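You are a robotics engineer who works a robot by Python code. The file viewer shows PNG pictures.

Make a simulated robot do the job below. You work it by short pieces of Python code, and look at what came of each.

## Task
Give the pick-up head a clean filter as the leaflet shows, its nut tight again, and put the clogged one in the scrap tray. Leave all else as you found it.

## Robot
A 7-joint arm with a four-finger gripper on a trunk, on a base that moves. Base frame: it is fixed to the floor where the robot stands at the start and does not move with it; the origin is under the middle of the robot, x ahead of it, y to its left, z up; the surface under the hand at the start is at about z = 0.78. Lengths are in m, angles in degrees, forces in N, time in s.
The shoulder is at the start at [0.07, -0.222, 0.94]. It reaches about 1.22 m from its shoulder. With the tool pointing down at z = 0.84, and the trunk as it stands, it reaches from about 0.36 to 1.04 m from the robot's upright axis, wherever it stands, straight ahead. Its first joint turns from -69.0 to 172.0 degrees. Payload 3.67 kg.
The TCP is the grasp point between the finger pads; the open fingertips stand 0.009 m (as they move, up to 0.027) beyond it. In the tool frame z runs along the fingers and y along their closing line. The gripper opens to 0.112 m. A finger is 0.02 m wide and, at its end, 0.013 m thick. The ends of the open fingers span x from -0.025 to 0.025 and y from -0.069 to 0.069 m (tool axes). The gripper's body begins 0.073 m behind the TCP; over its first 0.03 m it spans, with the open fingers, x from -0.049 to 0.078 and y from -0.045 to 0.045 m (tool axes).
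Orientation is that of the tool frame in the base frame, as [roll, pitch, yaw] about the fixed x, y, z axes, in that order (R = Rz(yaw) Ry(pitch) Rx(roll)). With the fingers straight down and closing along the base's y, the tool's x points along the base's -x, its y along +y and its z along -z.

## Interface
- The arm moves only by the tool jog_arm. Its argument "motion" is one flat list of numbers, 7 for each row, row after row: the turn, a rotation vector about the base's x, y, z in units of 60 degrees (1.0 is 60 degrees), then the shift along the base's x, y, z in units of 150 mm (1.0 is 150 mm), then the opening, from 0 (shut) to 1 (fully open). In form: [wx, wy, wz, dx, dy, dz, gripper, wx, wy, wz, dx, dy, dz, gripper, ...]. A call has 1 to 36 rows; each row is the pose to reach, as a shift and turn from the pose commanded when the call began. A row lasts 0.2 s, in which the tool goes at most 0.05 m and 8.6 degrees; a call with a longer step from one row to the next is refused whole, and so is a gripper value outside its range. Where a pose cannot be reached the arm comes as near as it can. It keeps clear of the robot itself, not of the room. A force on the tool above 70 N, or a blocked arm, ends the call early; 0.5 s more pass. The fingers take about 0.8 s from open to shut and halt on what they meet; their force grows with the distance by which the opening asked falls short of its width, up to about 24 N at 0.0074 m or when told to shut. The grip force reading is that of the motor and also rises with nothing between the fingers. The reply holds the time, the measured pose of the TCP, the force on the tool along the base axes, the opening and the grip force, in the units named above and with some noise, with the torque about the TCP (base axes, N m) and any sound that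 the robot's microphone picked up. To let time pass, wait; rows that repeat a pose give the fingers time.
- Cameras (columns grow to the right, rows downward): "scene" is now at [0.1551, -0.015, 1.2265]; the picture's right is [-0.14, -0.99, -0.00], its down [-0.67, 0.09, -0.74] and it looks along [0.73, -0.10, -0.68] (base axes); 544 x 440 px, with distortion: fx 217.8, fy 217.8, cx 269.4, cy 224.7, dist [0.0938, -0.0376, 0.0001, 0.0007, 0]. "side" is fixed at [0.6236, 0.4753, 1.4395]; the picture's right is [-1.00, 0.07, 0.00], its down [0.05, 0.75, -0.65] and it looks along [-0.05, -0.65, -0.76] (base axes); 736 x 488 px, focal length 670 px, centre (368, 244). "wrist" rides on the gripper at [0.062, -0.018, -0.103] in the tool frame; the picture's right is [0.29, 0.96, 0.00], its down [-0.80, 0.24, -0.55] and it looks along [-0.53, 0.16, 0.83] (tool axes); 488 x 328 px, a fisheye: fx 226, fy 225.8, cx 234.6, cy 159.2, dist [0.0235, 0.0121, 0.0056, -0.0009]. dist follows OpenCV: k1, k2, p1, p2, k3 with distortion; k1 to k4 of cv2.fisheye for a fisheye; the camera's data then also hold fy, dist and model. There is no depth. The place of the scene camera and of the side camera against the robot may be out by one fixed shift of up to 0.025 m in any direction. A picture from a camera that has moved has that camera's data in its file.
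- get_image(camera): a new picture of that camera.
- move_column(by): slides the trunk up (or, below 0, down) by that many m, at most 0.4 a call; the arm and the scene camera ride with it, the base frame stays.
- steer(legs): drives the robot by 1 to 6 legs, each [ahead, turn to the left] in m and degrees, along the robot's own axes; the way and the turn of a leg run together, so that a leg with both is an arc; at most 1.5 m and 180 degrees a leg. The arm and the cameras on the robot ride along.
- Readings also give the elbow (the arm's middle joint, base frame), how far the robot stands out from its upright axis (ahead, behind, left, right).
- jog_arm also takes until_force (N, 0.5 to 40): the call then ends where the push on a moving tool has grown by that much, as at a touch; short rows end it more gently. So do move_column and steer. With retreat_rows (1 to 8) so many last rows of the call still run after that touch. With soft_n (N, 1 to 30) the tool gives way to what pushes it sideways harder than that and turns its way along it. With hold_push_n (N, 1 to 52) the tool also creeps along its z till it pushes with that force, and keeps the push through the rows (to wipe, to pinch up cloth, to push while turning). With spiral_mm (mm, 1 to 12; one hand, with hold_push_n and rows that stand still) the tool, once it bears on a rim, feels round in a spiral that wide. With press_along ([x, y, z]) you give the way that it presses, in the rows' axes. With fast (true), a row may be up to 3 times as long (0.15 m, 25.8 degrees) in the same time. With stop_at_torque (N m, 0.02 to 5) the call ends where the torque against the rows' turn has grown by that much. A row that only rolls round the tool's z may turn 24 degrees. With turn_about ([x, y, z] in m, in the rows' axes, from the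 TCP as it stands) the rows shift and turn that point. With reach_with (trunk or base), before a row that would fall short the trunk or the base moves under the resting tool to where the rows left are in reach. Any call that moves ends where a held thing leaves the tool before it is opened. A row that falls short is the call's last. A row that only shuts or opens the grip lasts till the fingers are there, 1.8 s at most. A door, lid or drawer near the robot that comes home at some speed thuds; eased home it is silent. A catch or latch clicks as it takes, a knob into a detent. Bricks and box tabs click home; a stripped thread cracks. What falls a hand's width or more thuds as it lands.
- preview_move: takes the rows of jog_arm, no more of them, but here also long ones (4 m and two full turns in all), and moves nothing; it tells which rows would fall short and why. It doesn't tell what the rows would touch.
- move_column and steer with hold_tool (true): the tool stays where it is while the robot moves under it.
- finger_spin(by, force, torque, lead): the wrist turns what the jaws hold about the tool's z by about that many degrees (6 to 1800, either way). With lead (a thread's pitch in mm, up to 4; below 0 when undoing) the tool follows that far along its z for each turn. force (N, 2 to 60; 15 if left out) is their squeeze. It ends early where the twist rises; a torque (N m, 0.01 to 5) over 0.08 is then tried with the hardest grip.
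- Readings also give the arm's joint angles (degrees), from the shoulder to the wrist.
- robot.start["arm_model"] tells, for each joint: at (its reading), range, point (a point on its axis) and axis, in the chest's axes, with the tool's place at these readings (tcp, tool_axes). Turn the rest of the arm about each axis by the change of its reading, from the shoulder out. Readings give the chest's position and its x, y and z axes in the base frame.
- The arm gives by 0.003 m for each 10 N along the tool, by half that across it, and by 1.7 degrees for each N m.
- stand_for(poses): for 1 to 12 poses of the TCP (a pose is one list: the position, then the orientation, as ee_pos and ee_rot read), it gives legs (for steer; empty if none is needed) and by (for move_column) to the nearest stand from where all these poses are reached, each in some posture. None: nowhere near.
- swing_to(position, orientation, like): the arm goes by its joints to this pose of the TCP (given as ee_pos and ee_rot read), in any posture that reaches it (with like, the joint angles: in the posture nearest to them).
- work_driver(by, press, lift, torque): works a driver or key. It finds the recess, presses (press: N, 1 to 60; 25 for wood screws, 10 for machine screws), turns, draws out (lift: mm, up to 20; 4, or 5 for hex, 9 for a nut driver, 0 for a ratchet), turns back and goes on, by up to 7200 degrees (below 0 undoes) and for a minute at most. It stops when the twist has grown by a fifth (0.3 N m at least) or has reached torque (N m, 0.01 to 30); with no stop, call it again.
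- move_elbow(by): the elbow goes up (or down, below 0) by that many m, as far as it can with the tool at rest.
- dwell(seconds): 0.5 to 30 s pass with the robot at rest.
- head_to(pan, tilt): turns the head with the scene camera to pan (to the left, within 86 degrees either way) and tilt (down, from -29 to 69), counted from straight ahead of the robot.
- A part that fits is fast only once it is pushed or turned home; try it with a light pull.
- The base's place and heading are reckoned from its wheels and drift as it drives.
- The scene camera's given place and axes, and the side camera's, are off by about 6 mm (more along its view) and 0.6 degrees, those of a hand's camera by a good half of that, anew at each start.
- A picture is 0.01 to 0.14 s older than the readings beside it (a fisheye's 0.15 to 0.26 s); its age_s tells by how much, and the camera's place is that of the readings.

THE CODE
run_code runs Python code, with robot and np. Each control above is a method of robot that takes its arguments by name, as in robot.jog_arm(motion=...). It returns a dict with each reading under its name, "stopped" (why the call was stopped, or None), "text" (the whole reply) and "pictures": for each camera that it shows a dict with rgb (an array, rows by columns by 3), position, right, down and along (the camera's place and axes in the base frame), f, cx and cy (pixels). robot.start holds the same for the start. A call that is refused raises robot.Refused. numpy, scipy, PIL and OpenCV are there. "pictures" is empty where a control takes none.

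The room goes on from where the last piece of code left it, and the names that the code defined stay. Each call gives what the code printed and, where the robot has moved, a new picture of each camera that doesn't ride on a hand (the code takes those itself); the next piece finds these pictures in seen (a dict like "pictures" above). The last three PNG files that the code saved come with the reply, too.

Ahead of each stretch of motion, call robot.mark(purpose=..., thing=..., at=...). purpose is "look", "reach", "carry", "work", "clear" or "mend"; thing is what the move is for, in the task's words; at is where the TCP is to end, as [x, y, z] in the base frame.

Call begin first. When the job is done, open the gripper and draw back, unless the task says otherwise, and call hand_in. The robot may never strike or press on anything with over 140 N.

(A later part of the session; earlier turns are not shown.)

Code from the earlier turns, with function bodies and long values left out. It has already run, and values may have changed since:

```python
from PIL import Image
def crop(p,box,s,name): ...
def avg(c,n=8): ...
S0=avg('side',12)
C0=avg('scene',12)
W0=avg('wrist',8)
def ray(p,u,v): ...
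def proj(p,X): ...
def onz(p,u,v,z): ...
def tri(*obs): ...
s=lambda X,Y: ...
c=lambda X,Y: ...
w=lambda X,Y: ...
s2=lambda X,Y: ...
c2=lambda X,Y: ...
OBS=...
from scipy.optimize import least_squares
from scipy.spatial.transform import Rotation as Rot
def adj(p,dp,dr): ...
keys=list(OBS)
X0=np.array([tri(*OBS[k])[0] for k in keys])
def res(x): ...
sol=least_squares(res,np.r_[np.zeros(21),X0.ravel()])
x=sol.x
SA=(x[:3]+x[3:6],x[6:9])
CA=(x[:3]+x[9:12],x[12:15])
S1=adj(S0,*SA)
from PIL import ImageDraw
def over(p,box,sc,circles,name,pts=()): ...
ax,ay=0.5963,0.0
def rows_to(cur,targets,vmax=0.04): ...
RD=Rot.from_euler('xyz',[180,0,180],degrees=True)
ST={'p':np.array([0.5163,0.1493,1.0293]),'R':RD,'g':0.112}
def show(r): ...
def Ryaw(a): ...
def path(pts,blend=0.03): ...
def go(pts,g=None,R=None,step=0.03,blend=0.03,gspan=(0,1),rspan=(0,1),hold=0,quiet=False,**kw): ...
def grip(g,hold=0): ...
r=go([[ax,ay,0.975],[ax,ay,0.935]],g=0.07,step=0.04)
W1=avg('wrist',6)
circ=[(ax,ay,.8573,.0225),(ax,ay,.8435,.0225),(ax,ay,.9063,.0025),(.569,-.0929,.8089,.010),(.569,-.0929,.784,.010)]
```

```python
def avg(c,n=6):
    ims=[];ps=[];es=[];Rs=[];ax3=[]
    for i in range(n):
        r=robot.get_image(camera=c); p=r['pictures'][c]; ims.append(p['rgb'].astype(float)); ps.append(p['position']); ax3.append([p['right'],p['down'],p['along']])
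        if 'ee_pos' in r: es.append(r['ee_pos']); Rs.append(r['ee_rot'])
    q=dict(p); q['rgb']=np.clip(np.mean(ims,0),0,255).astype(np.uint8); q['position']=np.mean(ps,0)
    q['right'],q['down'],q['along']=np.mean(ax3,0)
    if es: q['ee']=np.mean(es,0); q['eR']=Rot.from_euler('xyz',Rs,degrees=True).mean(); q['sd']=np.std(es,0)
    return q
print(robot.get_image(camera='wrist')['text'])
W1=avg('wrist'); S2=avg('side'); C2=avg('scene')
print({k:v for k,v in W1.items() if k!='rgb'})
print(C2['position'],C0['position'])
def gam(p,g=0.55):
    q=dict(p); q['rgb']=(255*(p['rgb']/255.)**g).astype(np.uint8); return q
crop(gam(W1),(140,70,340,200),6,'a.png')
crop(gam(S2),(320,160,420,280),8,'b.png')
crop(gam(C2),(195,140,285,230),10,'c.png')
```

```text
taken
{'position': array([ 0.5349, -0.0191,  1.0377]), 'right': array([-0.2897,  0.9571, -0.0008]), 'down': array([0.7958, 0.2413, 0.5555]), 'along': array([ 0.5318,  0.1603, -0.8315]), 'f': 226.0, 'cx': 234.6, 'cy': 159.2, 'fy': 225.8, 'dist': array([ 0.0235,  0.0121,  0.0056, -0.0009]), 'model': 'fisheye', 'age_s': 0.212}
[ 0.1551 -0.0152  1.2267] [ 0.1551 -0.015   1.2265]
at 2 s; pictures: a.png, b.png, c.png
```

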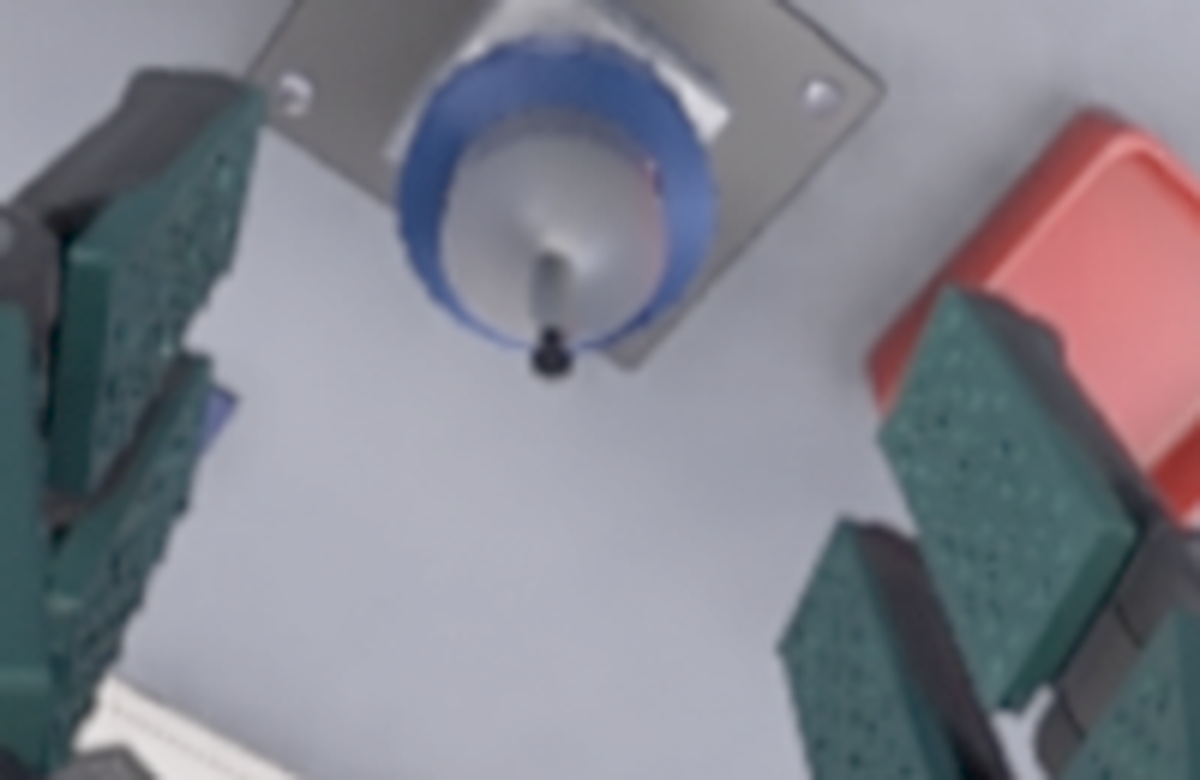

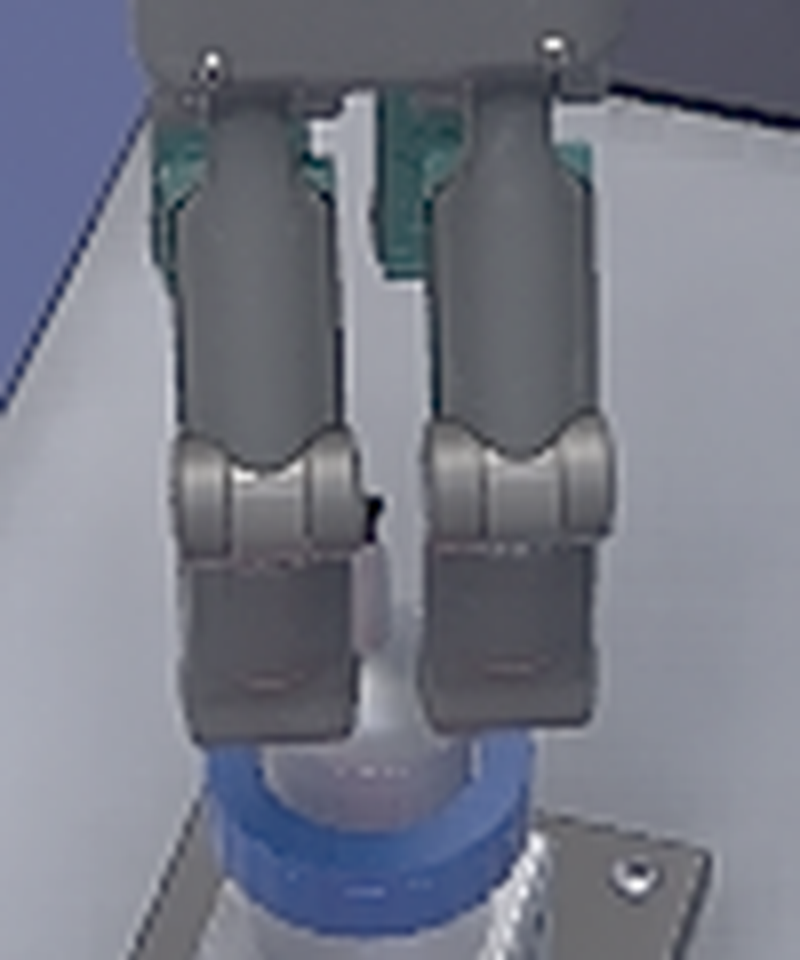

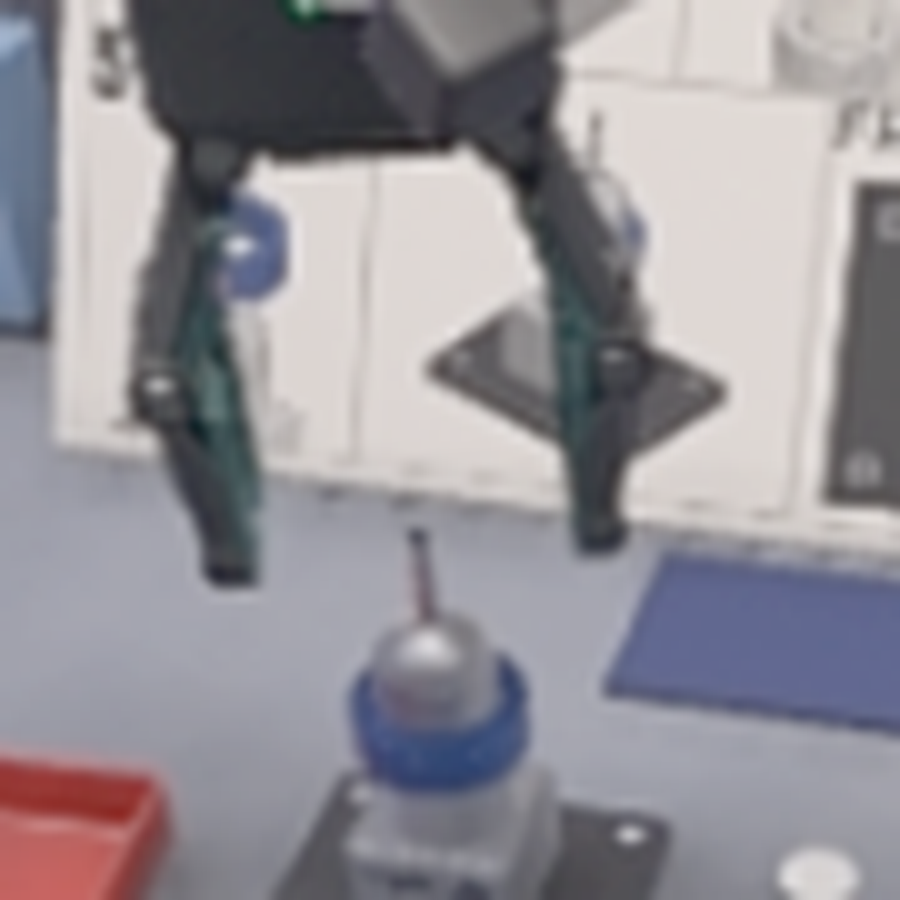

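```python
W0['ee']=np.array([0.5163,0.1493,1.0293]); W0['eR']=RD
def Mc(p): return np.array([p['right'],p['down'],p['along']]).T
RM=Rot.from_matrix(RD.as_matrix().T@Mc(W0)); TM=RD.inv().apply(W0['position']-W0['ee'])
def toolpose(p):
    R=Rot.from_matrix(Mc(p))*RM.inv(); return p['position']-R.apply(TM),R
print(TM,toolpose(W1)[0],toolpose(W1)[1].as_euler('xyz',degrees=True))
eR=Rot.from_euler('xyz',r['ee_rot'],degrees=True); print(eR.inv().apply(W1['position']-r['ee_pos']))
print(r['text'])
print(robot.preview_move(motion=[0,0,0,0,0,0,0.625]).keys())
```

```text
[ 0.0599 -0.0204 -0.1027] [0.5951 0.0012 0.9351] [-179.9568    0.144  -179.9778]
[ 0.0599 -0.0186 -0.1028]
time_s: 1.9
ee_pos: [0.5949, -0.0006, 0.935]
ee_rot: [-179.9, 0.1, -179.9]
ft_force: [-0.4, 0.1, 0.0]
moment: [0.03, 0.03, 0.0]
opening: 0.0701
gripper_force: 0.2
joint angles: [156.3, 10.5, 36.7, 113.5, -27.1, -55.8, 47.7]
elbow: [0.3022, -0.2978, 1.4003]
joints allow a turn about the tool's z of: [100.0, -250.0]
trunk travel left (down, up): [-0.388, 0.452]
robot x, y, heading: [-0.0041, 0.0025, 0.0]
stands out: [0.663, 0.28, 0.3, 0.378]
chest position: [0.0001, -0.0, 0.9397]
chest axes: [[1.0, -0.0001, -0.0001], [0.0001, 1.0, 0.0003], [0.0001, -0.0003, 1.0]]
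head pan, tilt: [-8.1, 42.5]
dict_keys(['stopped', 'text', 'every row is in reach', 'pictures'])
at 2 s; pictures: scene, side
```

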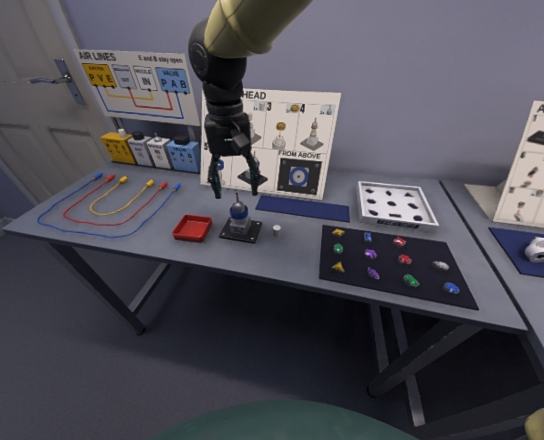

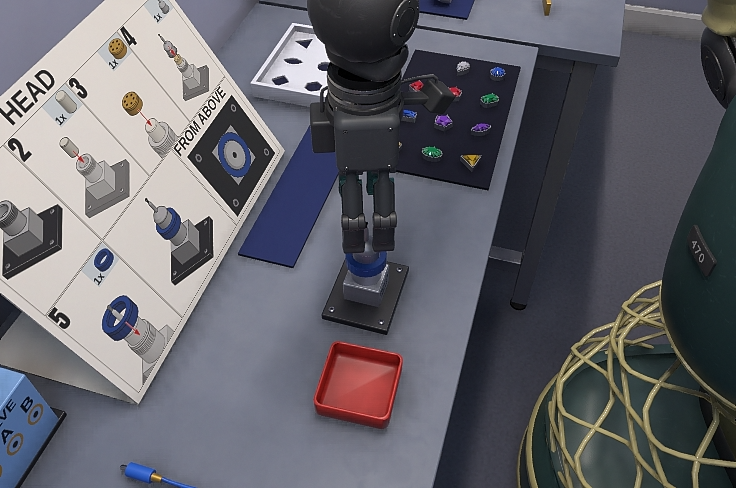

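```python
TM=np.array([0.0599,-0.0195,-0.1027])
w1=lambda X,Y:(W1,90+X/4-.5,20+Y/4-.5)
w16=lambda X,Y:(W1,140+X/6-.5,70+Y/6-.5)
w02=lambda X,Y:(W0,X/2-.5,Y/2-.5)
s8=lambda X,Y:(S2,320+X/8,160+Y/8)
c10=lambda X,Y:(C2,195+X/10-.5,140+Y/10-.5)
OB={k:list(v) for k,v in OBS.items()}
OB['s_mp'].append(w16(820,95)); OB['s_mm'].append(w1(520,91)); OB['ftop'].append(w1(251,89)); OB['c_mp'].append(w16(886,89)); OB['c_mm'].append(w1(517,42)); OB['c_pp'].append(w16(631,372))
OB['tip'].append(w16(551,357)); OB['nut'].append(w16(557,195)); OB['mat_mp'].append(w16(240,400))
OB['s_pm']=[c(576,461),w16(292,93)]
# finger observations: (obs, wrist picture giving the pose, tool x, tool y, index of extension)
FO=[]
for xx,a,b in zip([.025,.005,-.005,-.025],[(267,92),(231,268),(213,358),(190,505)],[(944,285),(878,437),(840,519),(778,650)]):
    FO+=[(w16(*a),W1,xx,-.035,1),(w16(*b),W1,xx,.035,1)]
for xx,a,b in zip([.025,.005,-.005,-.025],[(709,268),(695,432),(685,510),(679,650)],[(667,277),(640,325),(622,352),(599,395)]):
    FO+=[(w(*a),W0,xx,-.056,0),(w02(*b),W0,xx,.056,0)]
for xx,a in zip([-.025,-.005,.005,.025],[(188,746),(357,738),(421,731),(596,722)]): FO.append((s8(*a),W1,xx,.047,1))
FO+=[(s8(385,278),W1,.005,-.035,1),(c10(259,586),W1,.025,.035,1),(c10(577,555),W1,.025,-.035,1)]
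def cal(p,x):
    m=p.get('model')
    if m=='fisheye':
        t,R=toolpose(p); return adj(p,R.apply(x[15:18]),R.apply(x[18:21]))
    if m=='radial': return adj(p,x[:3]+x[9:12],x[12:15])
    return adj(p,x[:3]+x[3:6],x[6:9])
def bundle(OB,FO,verbose=True):
    keys=list(OB); X0=np.array([tri(*OB[k])[0] for k in keys])
    def res(x,pr=False):
        cache={}
        def cc(p):
            if id(p) not in cache: cache[id(p)]=cal(p,x)
            return cache[id(p)]
        r=list(x[:3]/0.014)+list(x[3:6]/.004)+list(x[9:12]/.004)+list(x[6:9]/.007)+list(x[12:15]/.007)+list(x[15:18]/.0025)+list(x[18:21]/.005)
        r+=[(x[21]-.009)/.0007]+list((x[22:26]-.024)/.004)
        for k,Xk in zip(keys,x[26:].reshape(-1,3)):
            for p,u,v in OB[k]:
                e=proj(cc(p),Xk)[0]-[u,v]; r+=list(e/0.4)
                if pr and np.abs(e).max()>.7: print(k,p.get('model'),e)
        for (p,u,v),wp,xx,yy,ei in FO:
            t,R=toolpose(wp); e=proj(cc(p),t+R.apply([xx,yy,x[21+ei]]))[0]-[u,v]; r+=list(e/0.6)
            if pr: print('finger',p.get('model'),xx,yy,e)
        return np.array(r)
    so=least_squares(res,np.r_[np.zeros(21),.009,.022,.025,.026,.026,X0.ravel()],loss='soft_l1')
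    if verbose: res(so.x,True)
    print(so.cost,so.x[:21].reshape(-1,3),so.x[21:26])
    PT=dict(zip(keys,so.x[26:].reshape(-1,3)))
    for k in PT: print(k,PT[k])
    return so.x[:26],PT
XC,PT=bundle(OB,FO)
print(toolpose(W1)[0])
```

```text
c_mp fisheye [-0.8228  0.4009]
nut None [0.847  0.0899]
finger fisheye 0.025 -0.035 [ 0.8088 -0.7202]
finger fisheye 0.025 0.035 [ 0.3622 -0.6259]
finger fisheye 0.005 -0.035 [0.5099 0.649 ]
finger fisheye 0.005 0.035 [-0.9431  0.8472]
finger fisheye -0.005 -0.035 [ 0.8708 -0.2662]
finger fisheye -0.005 0.035 [-0.4139 -0.5022]
finger fisheye -0.025 -0.035 [0.3183 0.7599]
finger fisheye -0.025 0.035 [-0.8751  0.0521]
finger fisheye 0.025 -0.056 [ 0.2759 -0.402 ]
finger fisheye 0.025 0.056 [ 0.511  -1.3149]
finger fisheye 0.005 -0.056 [-0.6223  0.4366]
finger fisheye 0.005 0.056 [-0.9141  1.269 ]
finger fisheye -0.005 -0.056 [0.1339 0.072 ]
finger fisheye -0.005 0.056 [ 0.985 -0.139]
finger fisheye -0.025 -0.056 [-0.2255 -0.6699]
finger fisheye -0.025 0.056 [-0.808   0.1294]
finger None -0.025 0.047 [ 0.2702 -0.11  ]
finger None -0.005 0.047 [-0.8805 -0.2332]
finger None 0.005 0.047 [1.0859 0.0814]
finger None 0.025 0.047 [-0.898   0.0878]
finger None 0.005 -0.035 [-0.3442 -0.7164]
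finger radial 0.025 0.035 [ 0.0882 -0.7404]
finger radial 0.025 -0.035 [-0.4124 -0.2262]
35.379795044030345 [[ 0.0023  0.0043 -0.0211]
 [-0.0006  0.0033  0.0027]
 [-0.0072 -0.0036 -0.0023]
 [ 0.0008 -0.0027 -0.0053]
 [-0.      0.0074 -0.0074]
 [ 0.0046  0.0025 -0.0002]
 [-0.     -0.0028  0.0029]] [0.009  0.0234 0.024  0.024  0.024 ]
s_mp [0.5812 0.0474 0.7883]
s_mm [ 0.5528 -0.0266  0.7894]
s_pp [0.6369 0.0268 0.7892]
ftop [ 0.5668 -0.0933  0.8051]
c_mp [0.5756 0.0594 0.7869]
c_mm [ 0.5408 -0.0312  0.788 ]
c_pp [0.6486 0.0315 0.7866]
mat_mp [ 0.6812 -0.0469  0.7827]
mat_mm [ 0.5833 -0.3048  0.7847]
mat_pm [ 0.6515 -0.3323  0.7839]
mat_pp [ 0.7508 -0.0732  0.7818]
blk [ 0.5825 -0.2278  0.7818]
gem [ 0.5383 -0.2517  0.7952]
l1 [ 0.717  -0.236   0.8064]
l2 [ 0.7546 -0.1404  0.8048]
tip [0.5947 0.0002 0.903 ]
nut [ 0.5938 -0.      0.8533]
s_pm [ 0.6093 -0.0483  0.7875]
[0.5951 0.0003 0.9351]
at 2 s; pictures: none, as the robot has not moved
```

```python
def ext(g): return 0.027-(0.055-np.sqrt(0.055**2-(g/2-0.0153)**2))
def pose():
    t,R=toolpose(robot.get_image(camera='wrist')['pictures']['wrist']); return t,R.as_euler('xyz',degrees=True)
robot.mark(purpose='reach',thing='nut',at=[0.5947,0,0.8675])
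r=go([0.5956,-0.0003,0.8675],g=0.056,step=0.025)
W3=avg('wrist'); S3=avg('side'); C3=avg('scene'); print(pose())
ax,ay=0.5947,0.0
circ=[(ax,ay,.8533,.0225),(ax,ay,.8395,.0225),(ax,ay,.903,.0025)]
over(cal(gam(W3),XC),(140,50,340,220),6,circ,'a.png',pts=list(PT.values())[:7])
over(cal(gam(S3),XC),(320,220,420,340),8,circ,'b.png')
over(cal(gam(C3),XC),(195,160,285,250),10,circ,'c.png')
```

```text
{'stopped': None, 'time_s': 3.3, 'ee_pos': [0.5947, -0.0011, 0.867], 'ee_rot': [-179.9, -0.1, -179.9], 'ft_force': [-0.4, 0.0, -0.5], 'moment': [0.02, 0.0, -0.05], 'opening': 0.0548, 'gripper_force': 0.0, 'joint angles': [152.6, 8.3, 34.5, 116.6, -29.5, -48.2, 49.3]}
  > joints allow a turn about the tool's z of: [110.0, -250.0]
(array([ 0.5941, -0.0001,  0.8658]), array([-179.8236,   -0.0994, -179.9344]))
at 3 s; pictures: scene, side, a.png, b.png, c.png
```

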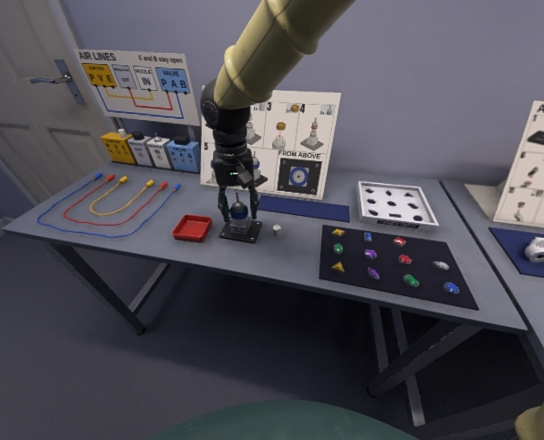

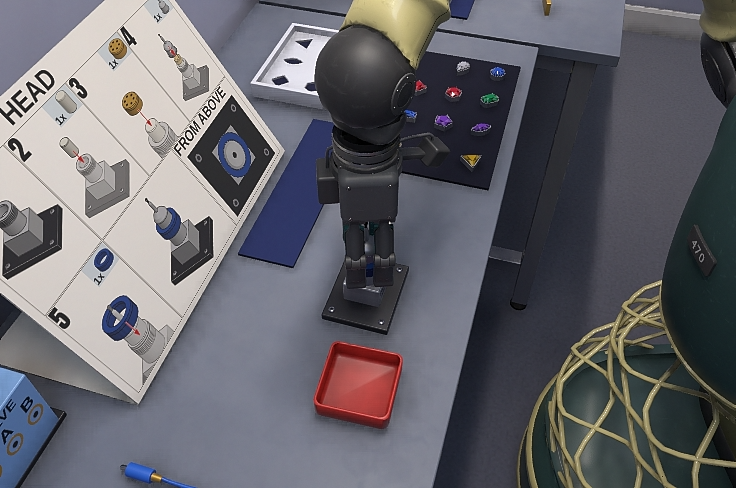

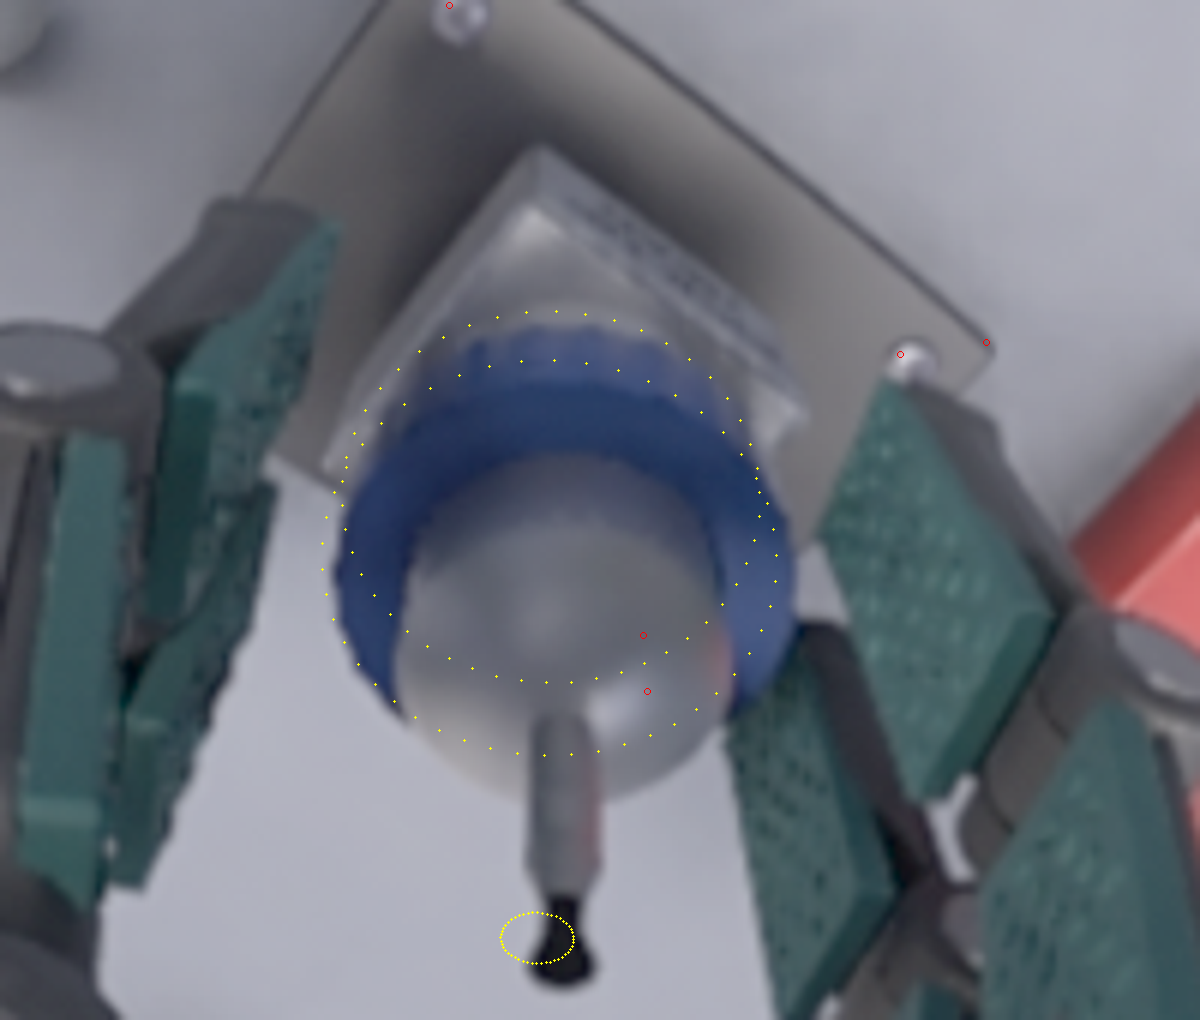

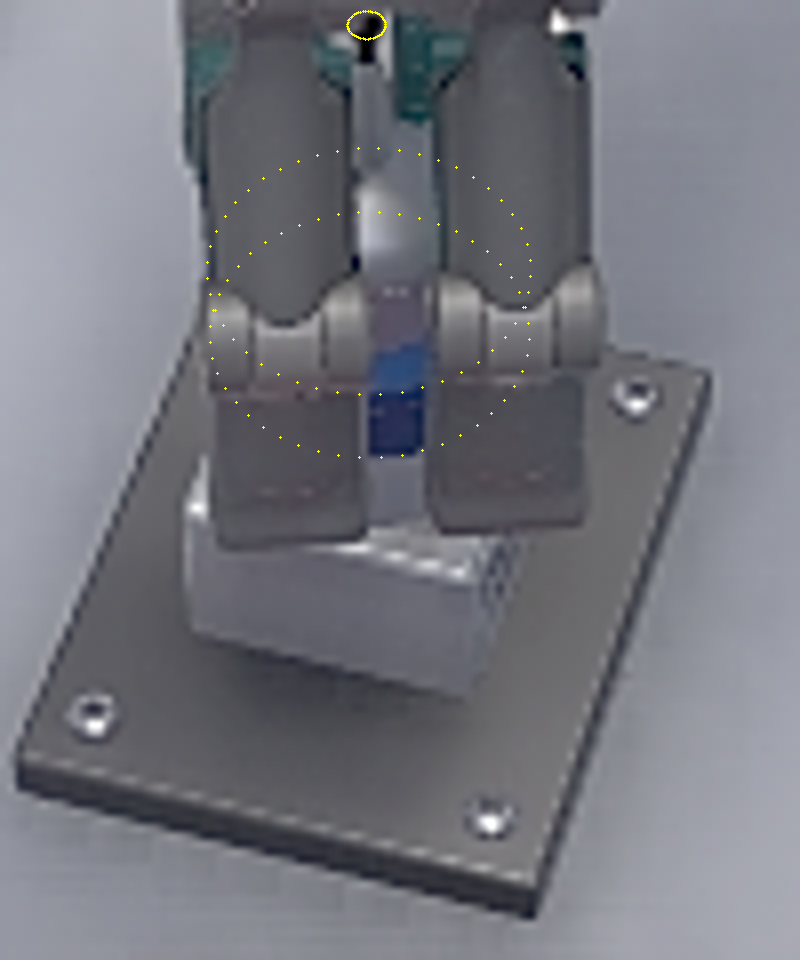

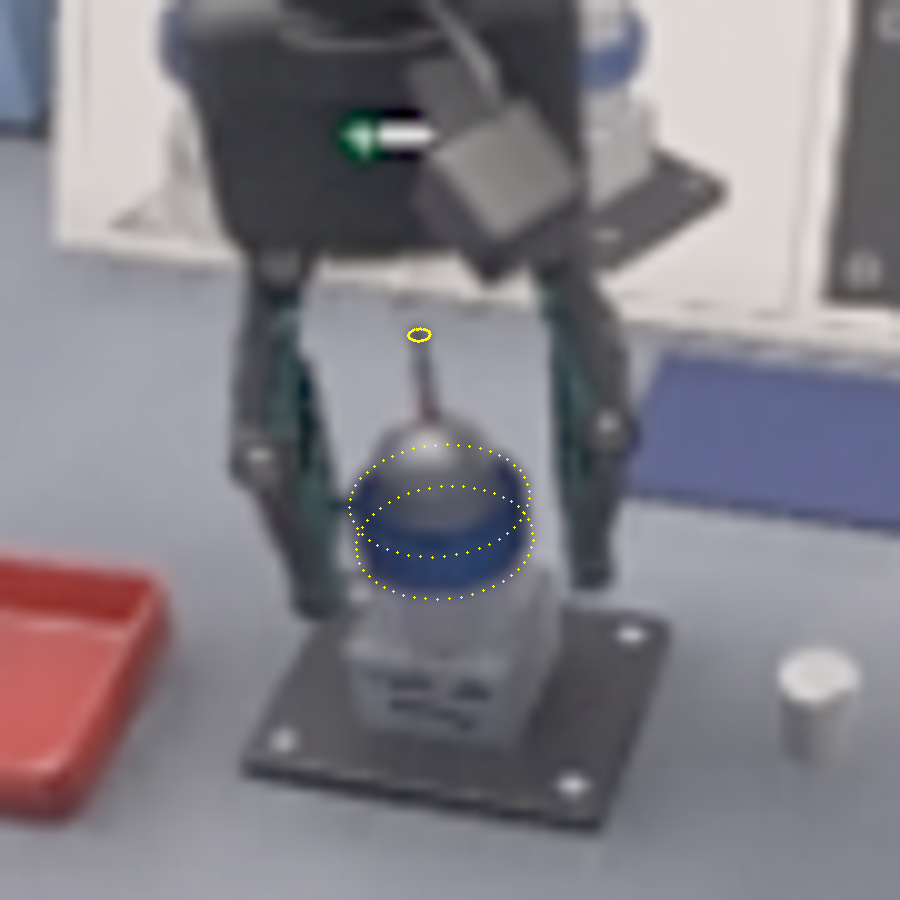

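```python
w36=lambda X,Y:(W3,140+X/6-.5,50+Y/6-.5)
s38=lambda X,Y:(S3,320+X/8,220+Y/8)
c310=lambda X,Y:(C3,195+X/10-.5,160+Y/10-.5)
OB['s_mp'].append(w36(910,365)); OB['s_mm'].append(w36(460,17)); OB['c_mp'].append(w36(996,352)); OB['tip'].append(w36(562,966))
OB.pop('nut')
for xx,a,b in zip([.025,.005,-.005,-.025],[(340,222),(307,400),(279,488),None],[(884,377),(817,533),(None),(724,742)]):
    if a: FO.append((w36(*a),W3,xx,-.0277,2))
    if b: FO.append((w36(*b),W3,xx,.0277,2))
for xx,a in zip([-.025,-.005,.005,.025],[(218,550),(368,542),(429,535),(586,526)]): FO.append((s38(*a),W3,xx,.0397,2))
FO+=[(c310(337,617),W3,.025,.0277,2),(c310(571,589),W3,.025,-.0277,2)]
# circle edge observations of the nut's top rim
CO=[w36(*q) for q in[(334,580),(360,490),(440,412),(560,380),(690,415),(765,485),(795,570),(790,640),(760,695),(345,635),(385,697)]]+[w16(*q) for q in[(398,200),(718,205),(430,292),(500,343),(620,342),(690,280),(440,100),(680,105)]]+[s(*q) for q in [(283,428),(616,428),(449,552),(330,514),(570,512),(320,352),(580,352)]]
def circ_res(p,c,rad,u,v):
    t=np.linspace(0,2*np.pi,181); uv=proj(p,np.c_[c[0]+rad*np.cos(t),c[1]+rad*np.sin(t),np.full_like(t,c[2])])
    a=uv[:-1];d=uv[1:]-a; q=np.array([u,v])-a; tt=np.clip((q*d).sum(1)/(d*d).sum(1),0,1); e=q-d*tt[:,None]; i=np.argmin((e*e).sum(1))
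    return (q[i,0]*d[i,1]-q[i,1]*d[i,0])/np.linalg.norm(d[i])
def bundle(OB,FO,CO,WS,sig=.0007,verbose=True):
    keys=list(OB); X0=np.array([tri(*OB[k])[0] for k in keys]); nw=len(WS); wi={id(p):i for i,p in enumerate(WS)}; o=28+3*nw
    def res(x,pr=False):
        cache={}; D=x[28:o].reshape(-1,3)
        def cc(p):
            if id(p) not in cache:
                q=cal(p,x)
                if id(p) in wi: q['position']=q['position']+D[wi[id(p)]]
                cache[id(p)]=q
            return cache[id(p)]
        r=list(x[:3]/0.014)+list(x[3:6]/.004)+list(x[9:12]/.004)+list(x[6:9]/.007)+list(x[12:15]/.007)+list(x[15:18]/.0025)+list(x[18:21]/.005)+list(D.ravel()/sig)
        r+=[(x[21]-.009)/.0007]+list((x[22:26]-[.0234,.0256,.0265,.027])/.001)
        X=dict(zip(keys,x[o:].reshape(-1,3)))
        r+=list(((X['s_mp']+X['s_pm']+X['s_mm']+X['s_pp'])/4-X['tip'])[:2]/.0005)
        zs=np.array([X[k][2] for k in('s_mp','s_pm','s_mm','s_pp')]); r+=list((zs-zs.mean())/.0003)
        zs=np.array([X[k][2] for k in('mat_mp','mat_pm','mat_mm','mat_pp')]); r+=list((zs-zs.mean())/.0003)
        for k in keys:
            for p,u,v in OB[k]:
                e=proj(cc(p),X[k])[0]-[u,v]; r+=list(e/0.4)
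                if pr and np.abs(e).max()>.7: print(k,p.get('model'),e)
        for p,u,v in CO: r.append(circ_res(cc(p),[*X['tip'][:2],x[26]],x[27],u,v)/.5)
        for (p,u,v),wp,xx,yy,ei in FO:
            xx={.025:.0243,.005:.0045}[abs(xx)]*np.sign(xx)
            t,R=toolpose(wp); e=proj(cc(p),t+D[wi[id(wp)]]+R.apply([xx,yy,x[21+ei]]))[0]-[u,v]; r+=list(e/0.6)
            if pr and np.abs(e).max()>1: print('finger',p.get('model'),xx,yy,e)
        return np.array(r)
    so=least_squares(res,np.r_[np.zeros(21),.009,.0234,.0256,.0265,.027,.853,.0225,np.zeros(3*nw),X0.ravel()],loss='soft_l1',x_scale=.001,max_nfev=25)
    if verbose: res(so.x,True)
    print(so.cost,so.x[:21].reshape(-1,3),so.x[21:28],so.x[28:o].reshape(-1,3))
    PT=dict(zip(keys,so.x[o:].reshape(-1,3)))
    for k in PT: print(k,PT[k])
    for p,d in zip(WS,so.x[28:o].reshape(-1,3)): print('tool',toolpose(p)[0]+d)
    return so.x[:28],PT
XC,PT=bundle(OB,FO,CO,[W0,W1,W3])
```

```text
finger fisheye 0.0045 -0.035 [-0.0216  1.0866]
finger fisheye 0.0045 0.035 [-0.6666  1.5301]
finger fisheye -0.0045 -0.035 [ 0.5897 -1.1264]
finger fisheye 0.0045 -0.056 [-1.0668  0.4704]
finger fisheye 0.0045 0.056 [-0.7694  1.5404]
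finger fisheye -0.0045 -0.056 [-0.1854 -1.341 ]
finger fisheye -0.0045 0.056 [ 1.7839 -1.0391]
finger fisheye -0.0243 -0.056 [-0.5507 -2.094 ]
finger None 0.0243 0.047 [-1.0582  0.3337]
finger None 0.0045 -0.035 [-0.6431 -1.1246]
finger fisheye 0.0045 -0.0277 [-0.7343  1.0259]
finger fisheye 0.0045 0.0277 [-1.1038  1.5142]
finger fisheye -0.0045 -0.0277 [ 1.1962 -1.0288]
73.98403632264264 [[ 0.003   0.0021 -0.0221]
 [-0.002   0.002  -0.0009]
 [-0.0099 -0.0041 -0.0021]
 [ 0.0027 -0.0014 -0.0048]
 [ 0.0027  0.0025 -0.0033]
 [ 0.0042  0.0025 -0.0019]
 [-0.0002 -0.0054  0.0022]] [0.0066 0.0203 0.0218 0.0265 0.027  0.8592 0.0226] [[ 0.0008 -0.0005 -0.0011]
 [-0.0001  0.0017  0.0007]
 [-0.0009 -0.0002  0.0011]]
s_mp [0.5813 0.0484 0.7945]
s_mm [ 0.5536 -0.0248  0.7947]
s_pp [0.6365 0.0281 0.7947]
ftop [ 0.5674 -0.0906  0.8106]
c_mp [0.5759 0.0603 0.7925]
c_mm [ 0.5417 -0.0292  0.7937]
c_pp [0.648  0.0328 0.7925]
mat_mp [ 0.68   -0.0442  0.7899]
mat_mm [ 0.5839 -0.2999  0.79  ]
mat_pm [ 0.651  -0.3263  0.79  ]
mat_pp [ 0.7483 -0.0689  0.7899]
blk [ 0.5829 -0.223   0.7881]
gem [ 0.5392 -0.2468  0.801 ]
l1 [ 0.7154 -0.2306  0.8128]
l2 [ 0.7523 -0.1358  0.8117]
tip [0.5949 0.0019 0.9075]
s_pm [ 0.6088 -0.0459  0.7946]
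tool [0.5171 0.1479 1.0282]
tool [0.595  0.002  0.9359]
tool [ 0.5932 -0.0003  0.867 ]
at 3 s; pictures: none, as the robot has not moved
```

```python
r=go(ST['p']+[0.0016,0.0020,0.0015],g=0.05,quiet=True); print(pose(),r['ee_pos'])
r=grip(0.036,hold=3)
print(ST['p'],pose())
W4=avg('wrist')
crop(gam(W4),(140,50,340,220),6,'a.png')
```

```text
(array([0.5953, 0.0003, 0.8676]), array([-179.9   ,   -0.0605, -179.9087])) [0.5959, 0.0006, 0.8688]
{'stopped': None, 'time_s': 5.0, 'ee_pos': [0.5959, 0.0009, 0.869], 'ee_rot': [-180.0, -0.2, -179.8], 'ft_force': [-0.5, 1.5, 0.3], 'moment': [0.02, 0.0, 0.05], 'opening': 0.0441, 'gripper_force': 23.5, 'joint angles': [152.5, 8.3, 34.6, 116.2, -29.3, -48.6, 49.1]}
  > mean force: [-0.53, 0.87, -0.07]
  > joints allow a turn about the tool's z of: [110.0, -250.0]
[0.5972 0.0017 0.869 ] (array([0.5952, 0.0005, 0.8683]), array([-179.9528,   -0.0986, -179.8361]))
at 5 s; pictures: scene, side, a.png
```

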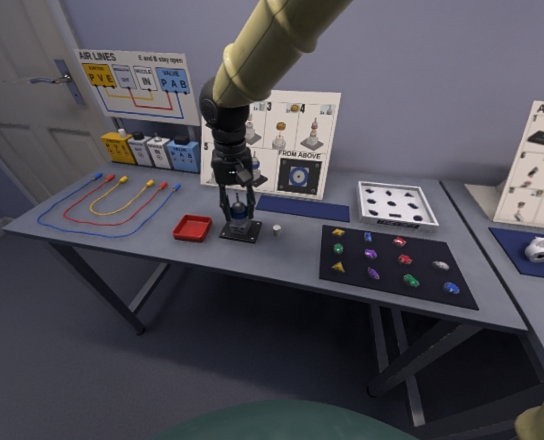

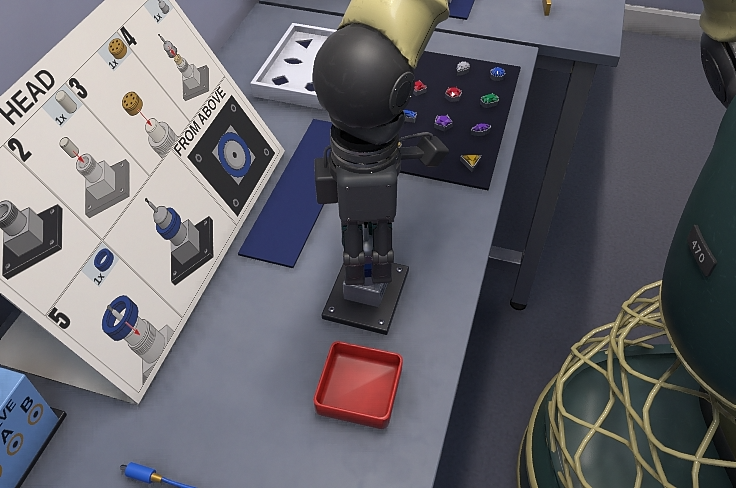

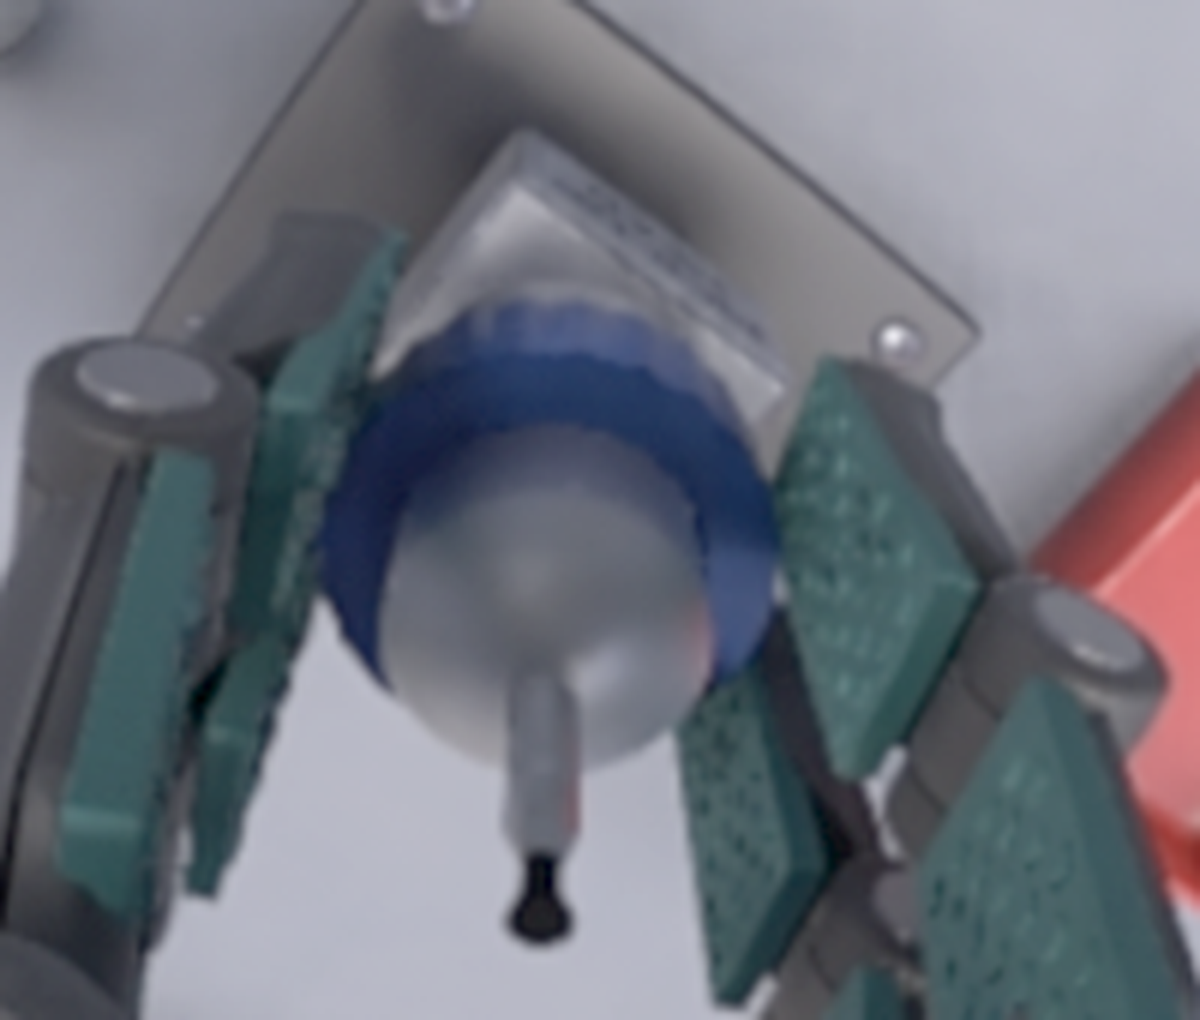

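```python
HC=ST['p'].copy(); HE=np.array([0.5959,0.0009,0.869])
robot.mark(purpose='work',thing='nut',at=[0.5959,0.0009,0.875])
r=robot.finger_spin(by=-360,force=20,torque=1.5,lead=-2.0)
show(r); print(pose())
W5=avg('wrist'); S5=avg('side')
crop(gam(W5),(140,50,340,220),6,'a.png')
crop(gam(S5),(320,200,420,340),7,'b.png')
```

```text
{'stopped': None, 'time_s': 17.5, 'ee_pos': [0.5966, 0.0009, 0.8723], 'ee_rot': [-180.0, -0.2, 0.3], 'ft_force': [-0.7, 0.1, -0.4], 'moment': [0.01, -0.01, 0.0], 'opening': 0.0654, 'gripper_force': 0.1, 'joint angles': [135.2, 25.1, 56.8, 116.3, -55.8, -65.9, -108.7]}
  > mean force: [-0.84, 0.84, -2.19]
  > fingers rolled: -360.0
  > strokes: 3
(array([ 0.5981, -0.002 ,  0.8702]), array([-179.8495,   -0.2075,    0.214 ]))
at 18 s; pictures: scene, side, a.png, b.png
```

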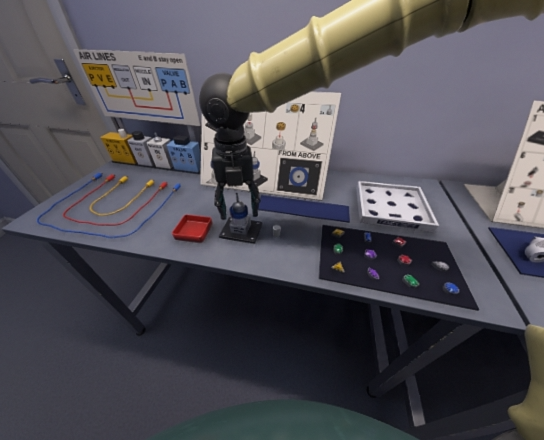

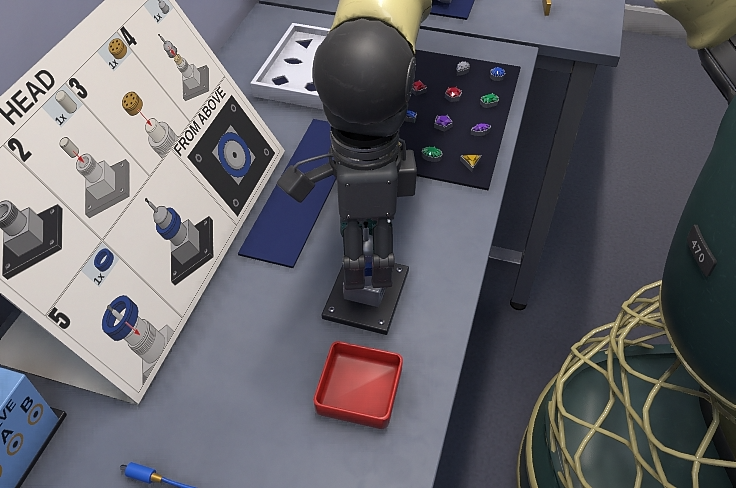

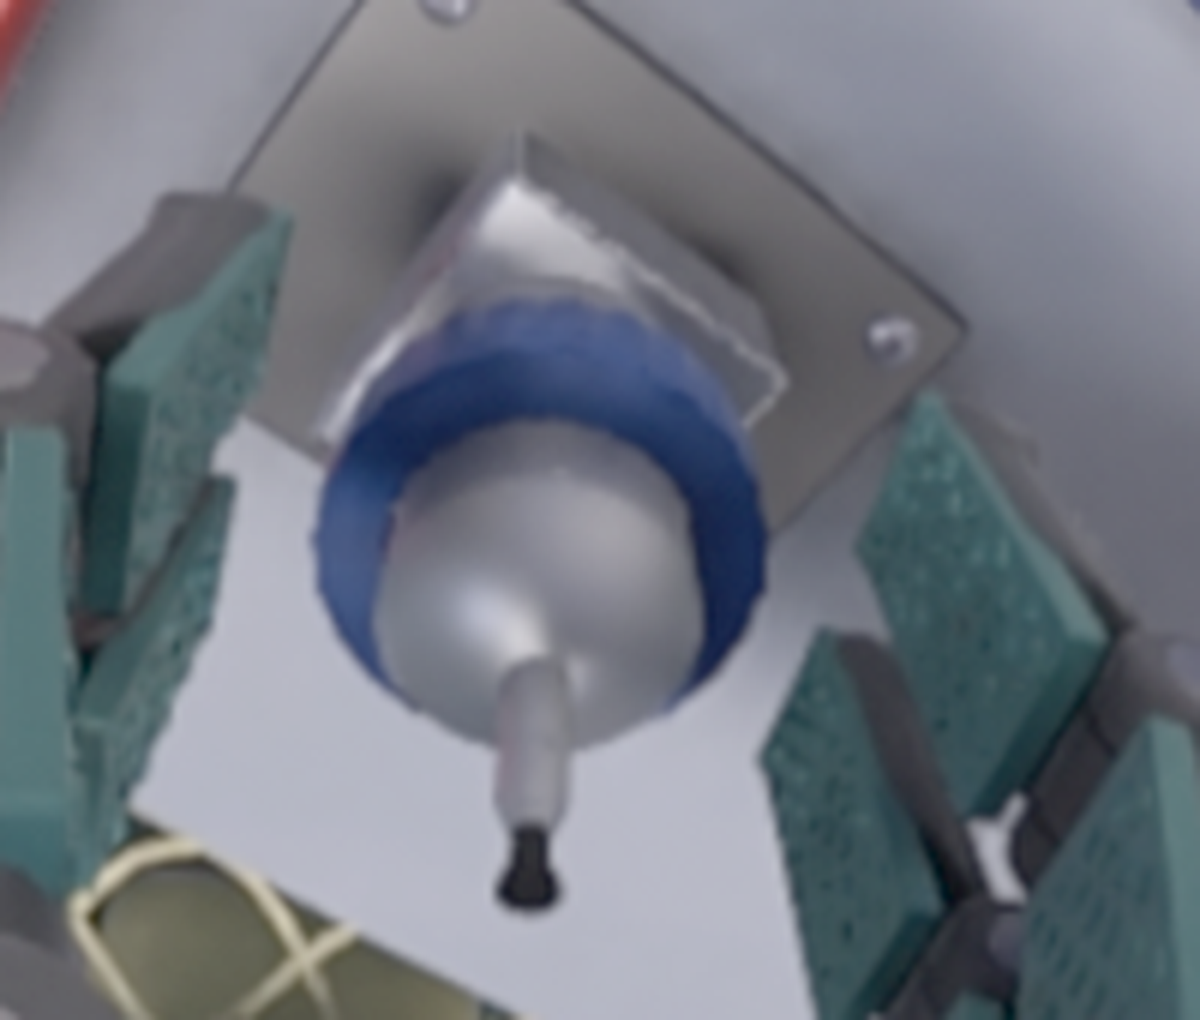

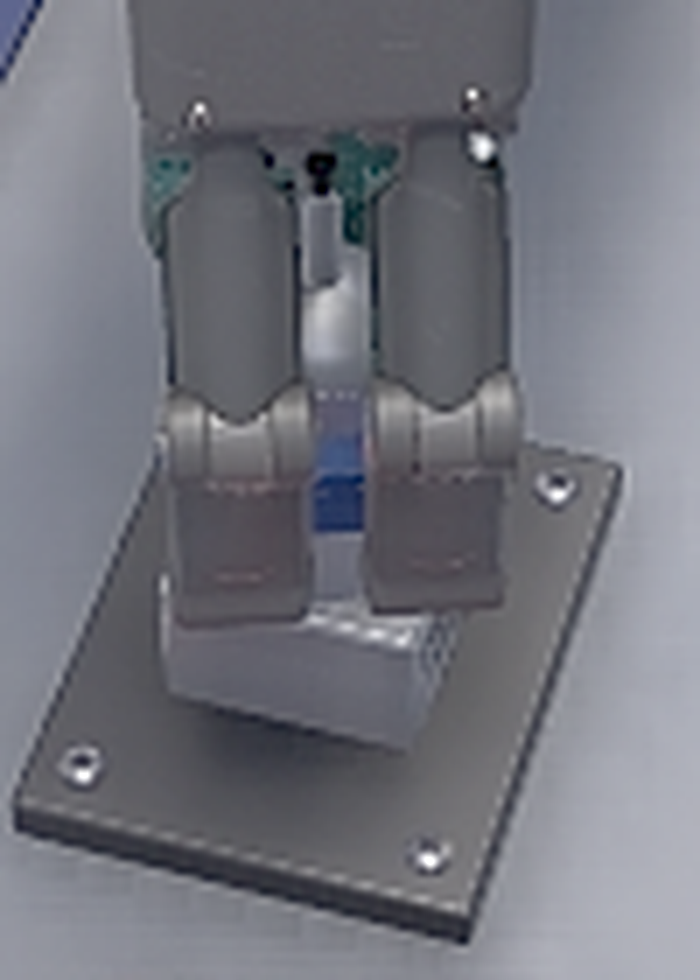

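```python
def blue_prof(p,u0,u1,v0=255,v1=285):
    a=p['rgb'][v0:v1,u0:u1].astype(float).mean(1); return a
for p in (S0,S3,S5):
    a=blue_prof(p,367,371)
    print(np.round(a[:,0]).astype(int))
def edges(p,u0=367,u1=371):
    a=blue_prof(p,u0,u1)[:,0]; lo=a[16:20].mean(); hi=a[25:28].mean(); f=(a[18:26]-lo)/(hi-lo)
    return 255+26-f.sum()
print([edges(p) for p in (S0,S3,S5)])
Sc=cal(S0,XC); print(proj(Sc,[[.595,.024,.845],[.595,.024,.846]]))
```

```text
[85 95 67 68 65 61 60 52 49 59 53 52 54 65 14 21 32 23 24 24 24 21 66 72
 72 72 72 74 74 71]
[39 54 35 37 37 36 36 34 28 14 13 12 14 17  4  8 12  8  9  8  8  4 48 50
 48 48 47 46 46 43]
[42 52 37 38 38 38 36 28 22 23 22 23 26  3  6  7  7 10  9  8  6 56 55 54
 54 53 52 50 49 46]
[np.float64(277.38567005749667), np.float64(277.04020100502515), np.float64(275.72208796520056)]
[[367.5061 276.87  ]
 [367.5012 276.296 ]]
at 18 s; pictures: none, as the robot has not moved
```

```python
r=robot.finger_spin(by=-1440,force=15,torque=1.0,lead=-2.0)
show(r); print(pose())
W6=avg('wrist'); S6=avg('side'); C6=avg('scene')
crop(gam(W6),(140,50,340,220),6,'a.png')
crop(gam(S6),(320,200,420,340),7,'b.png')
crop(gam(C6),(195,160,285,250),10,'c.png')
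```

```text
{'stopped': 'it has come off its thread and is still held', 'time_s': 53.2, 'ee_pos': [0.5982, 0.001, 0.8834], 'ee_rot': [-179.7, -0.6, 51.7], 'ft_force': [-0.1, -0.3, -1.5], 'moment': [0.03, -0.04, -0.01], 'opening': 0.0438, 'gripper_force': 23.6, 'joint angles': [135.5, 25.6, 57.5, 115.8, -54.9, -66.7, -160.7]}
  > fingers rolled: -770.0
  > strokes: 5
  > stopped: it has come off its thread and is still held
(array([0.6003, 0.0012, 0.8828]), array([-179.6473,   -0.5222,   51.5209]))
at 53 s; pictures: scene, side, a.png, b.png, c.png
```

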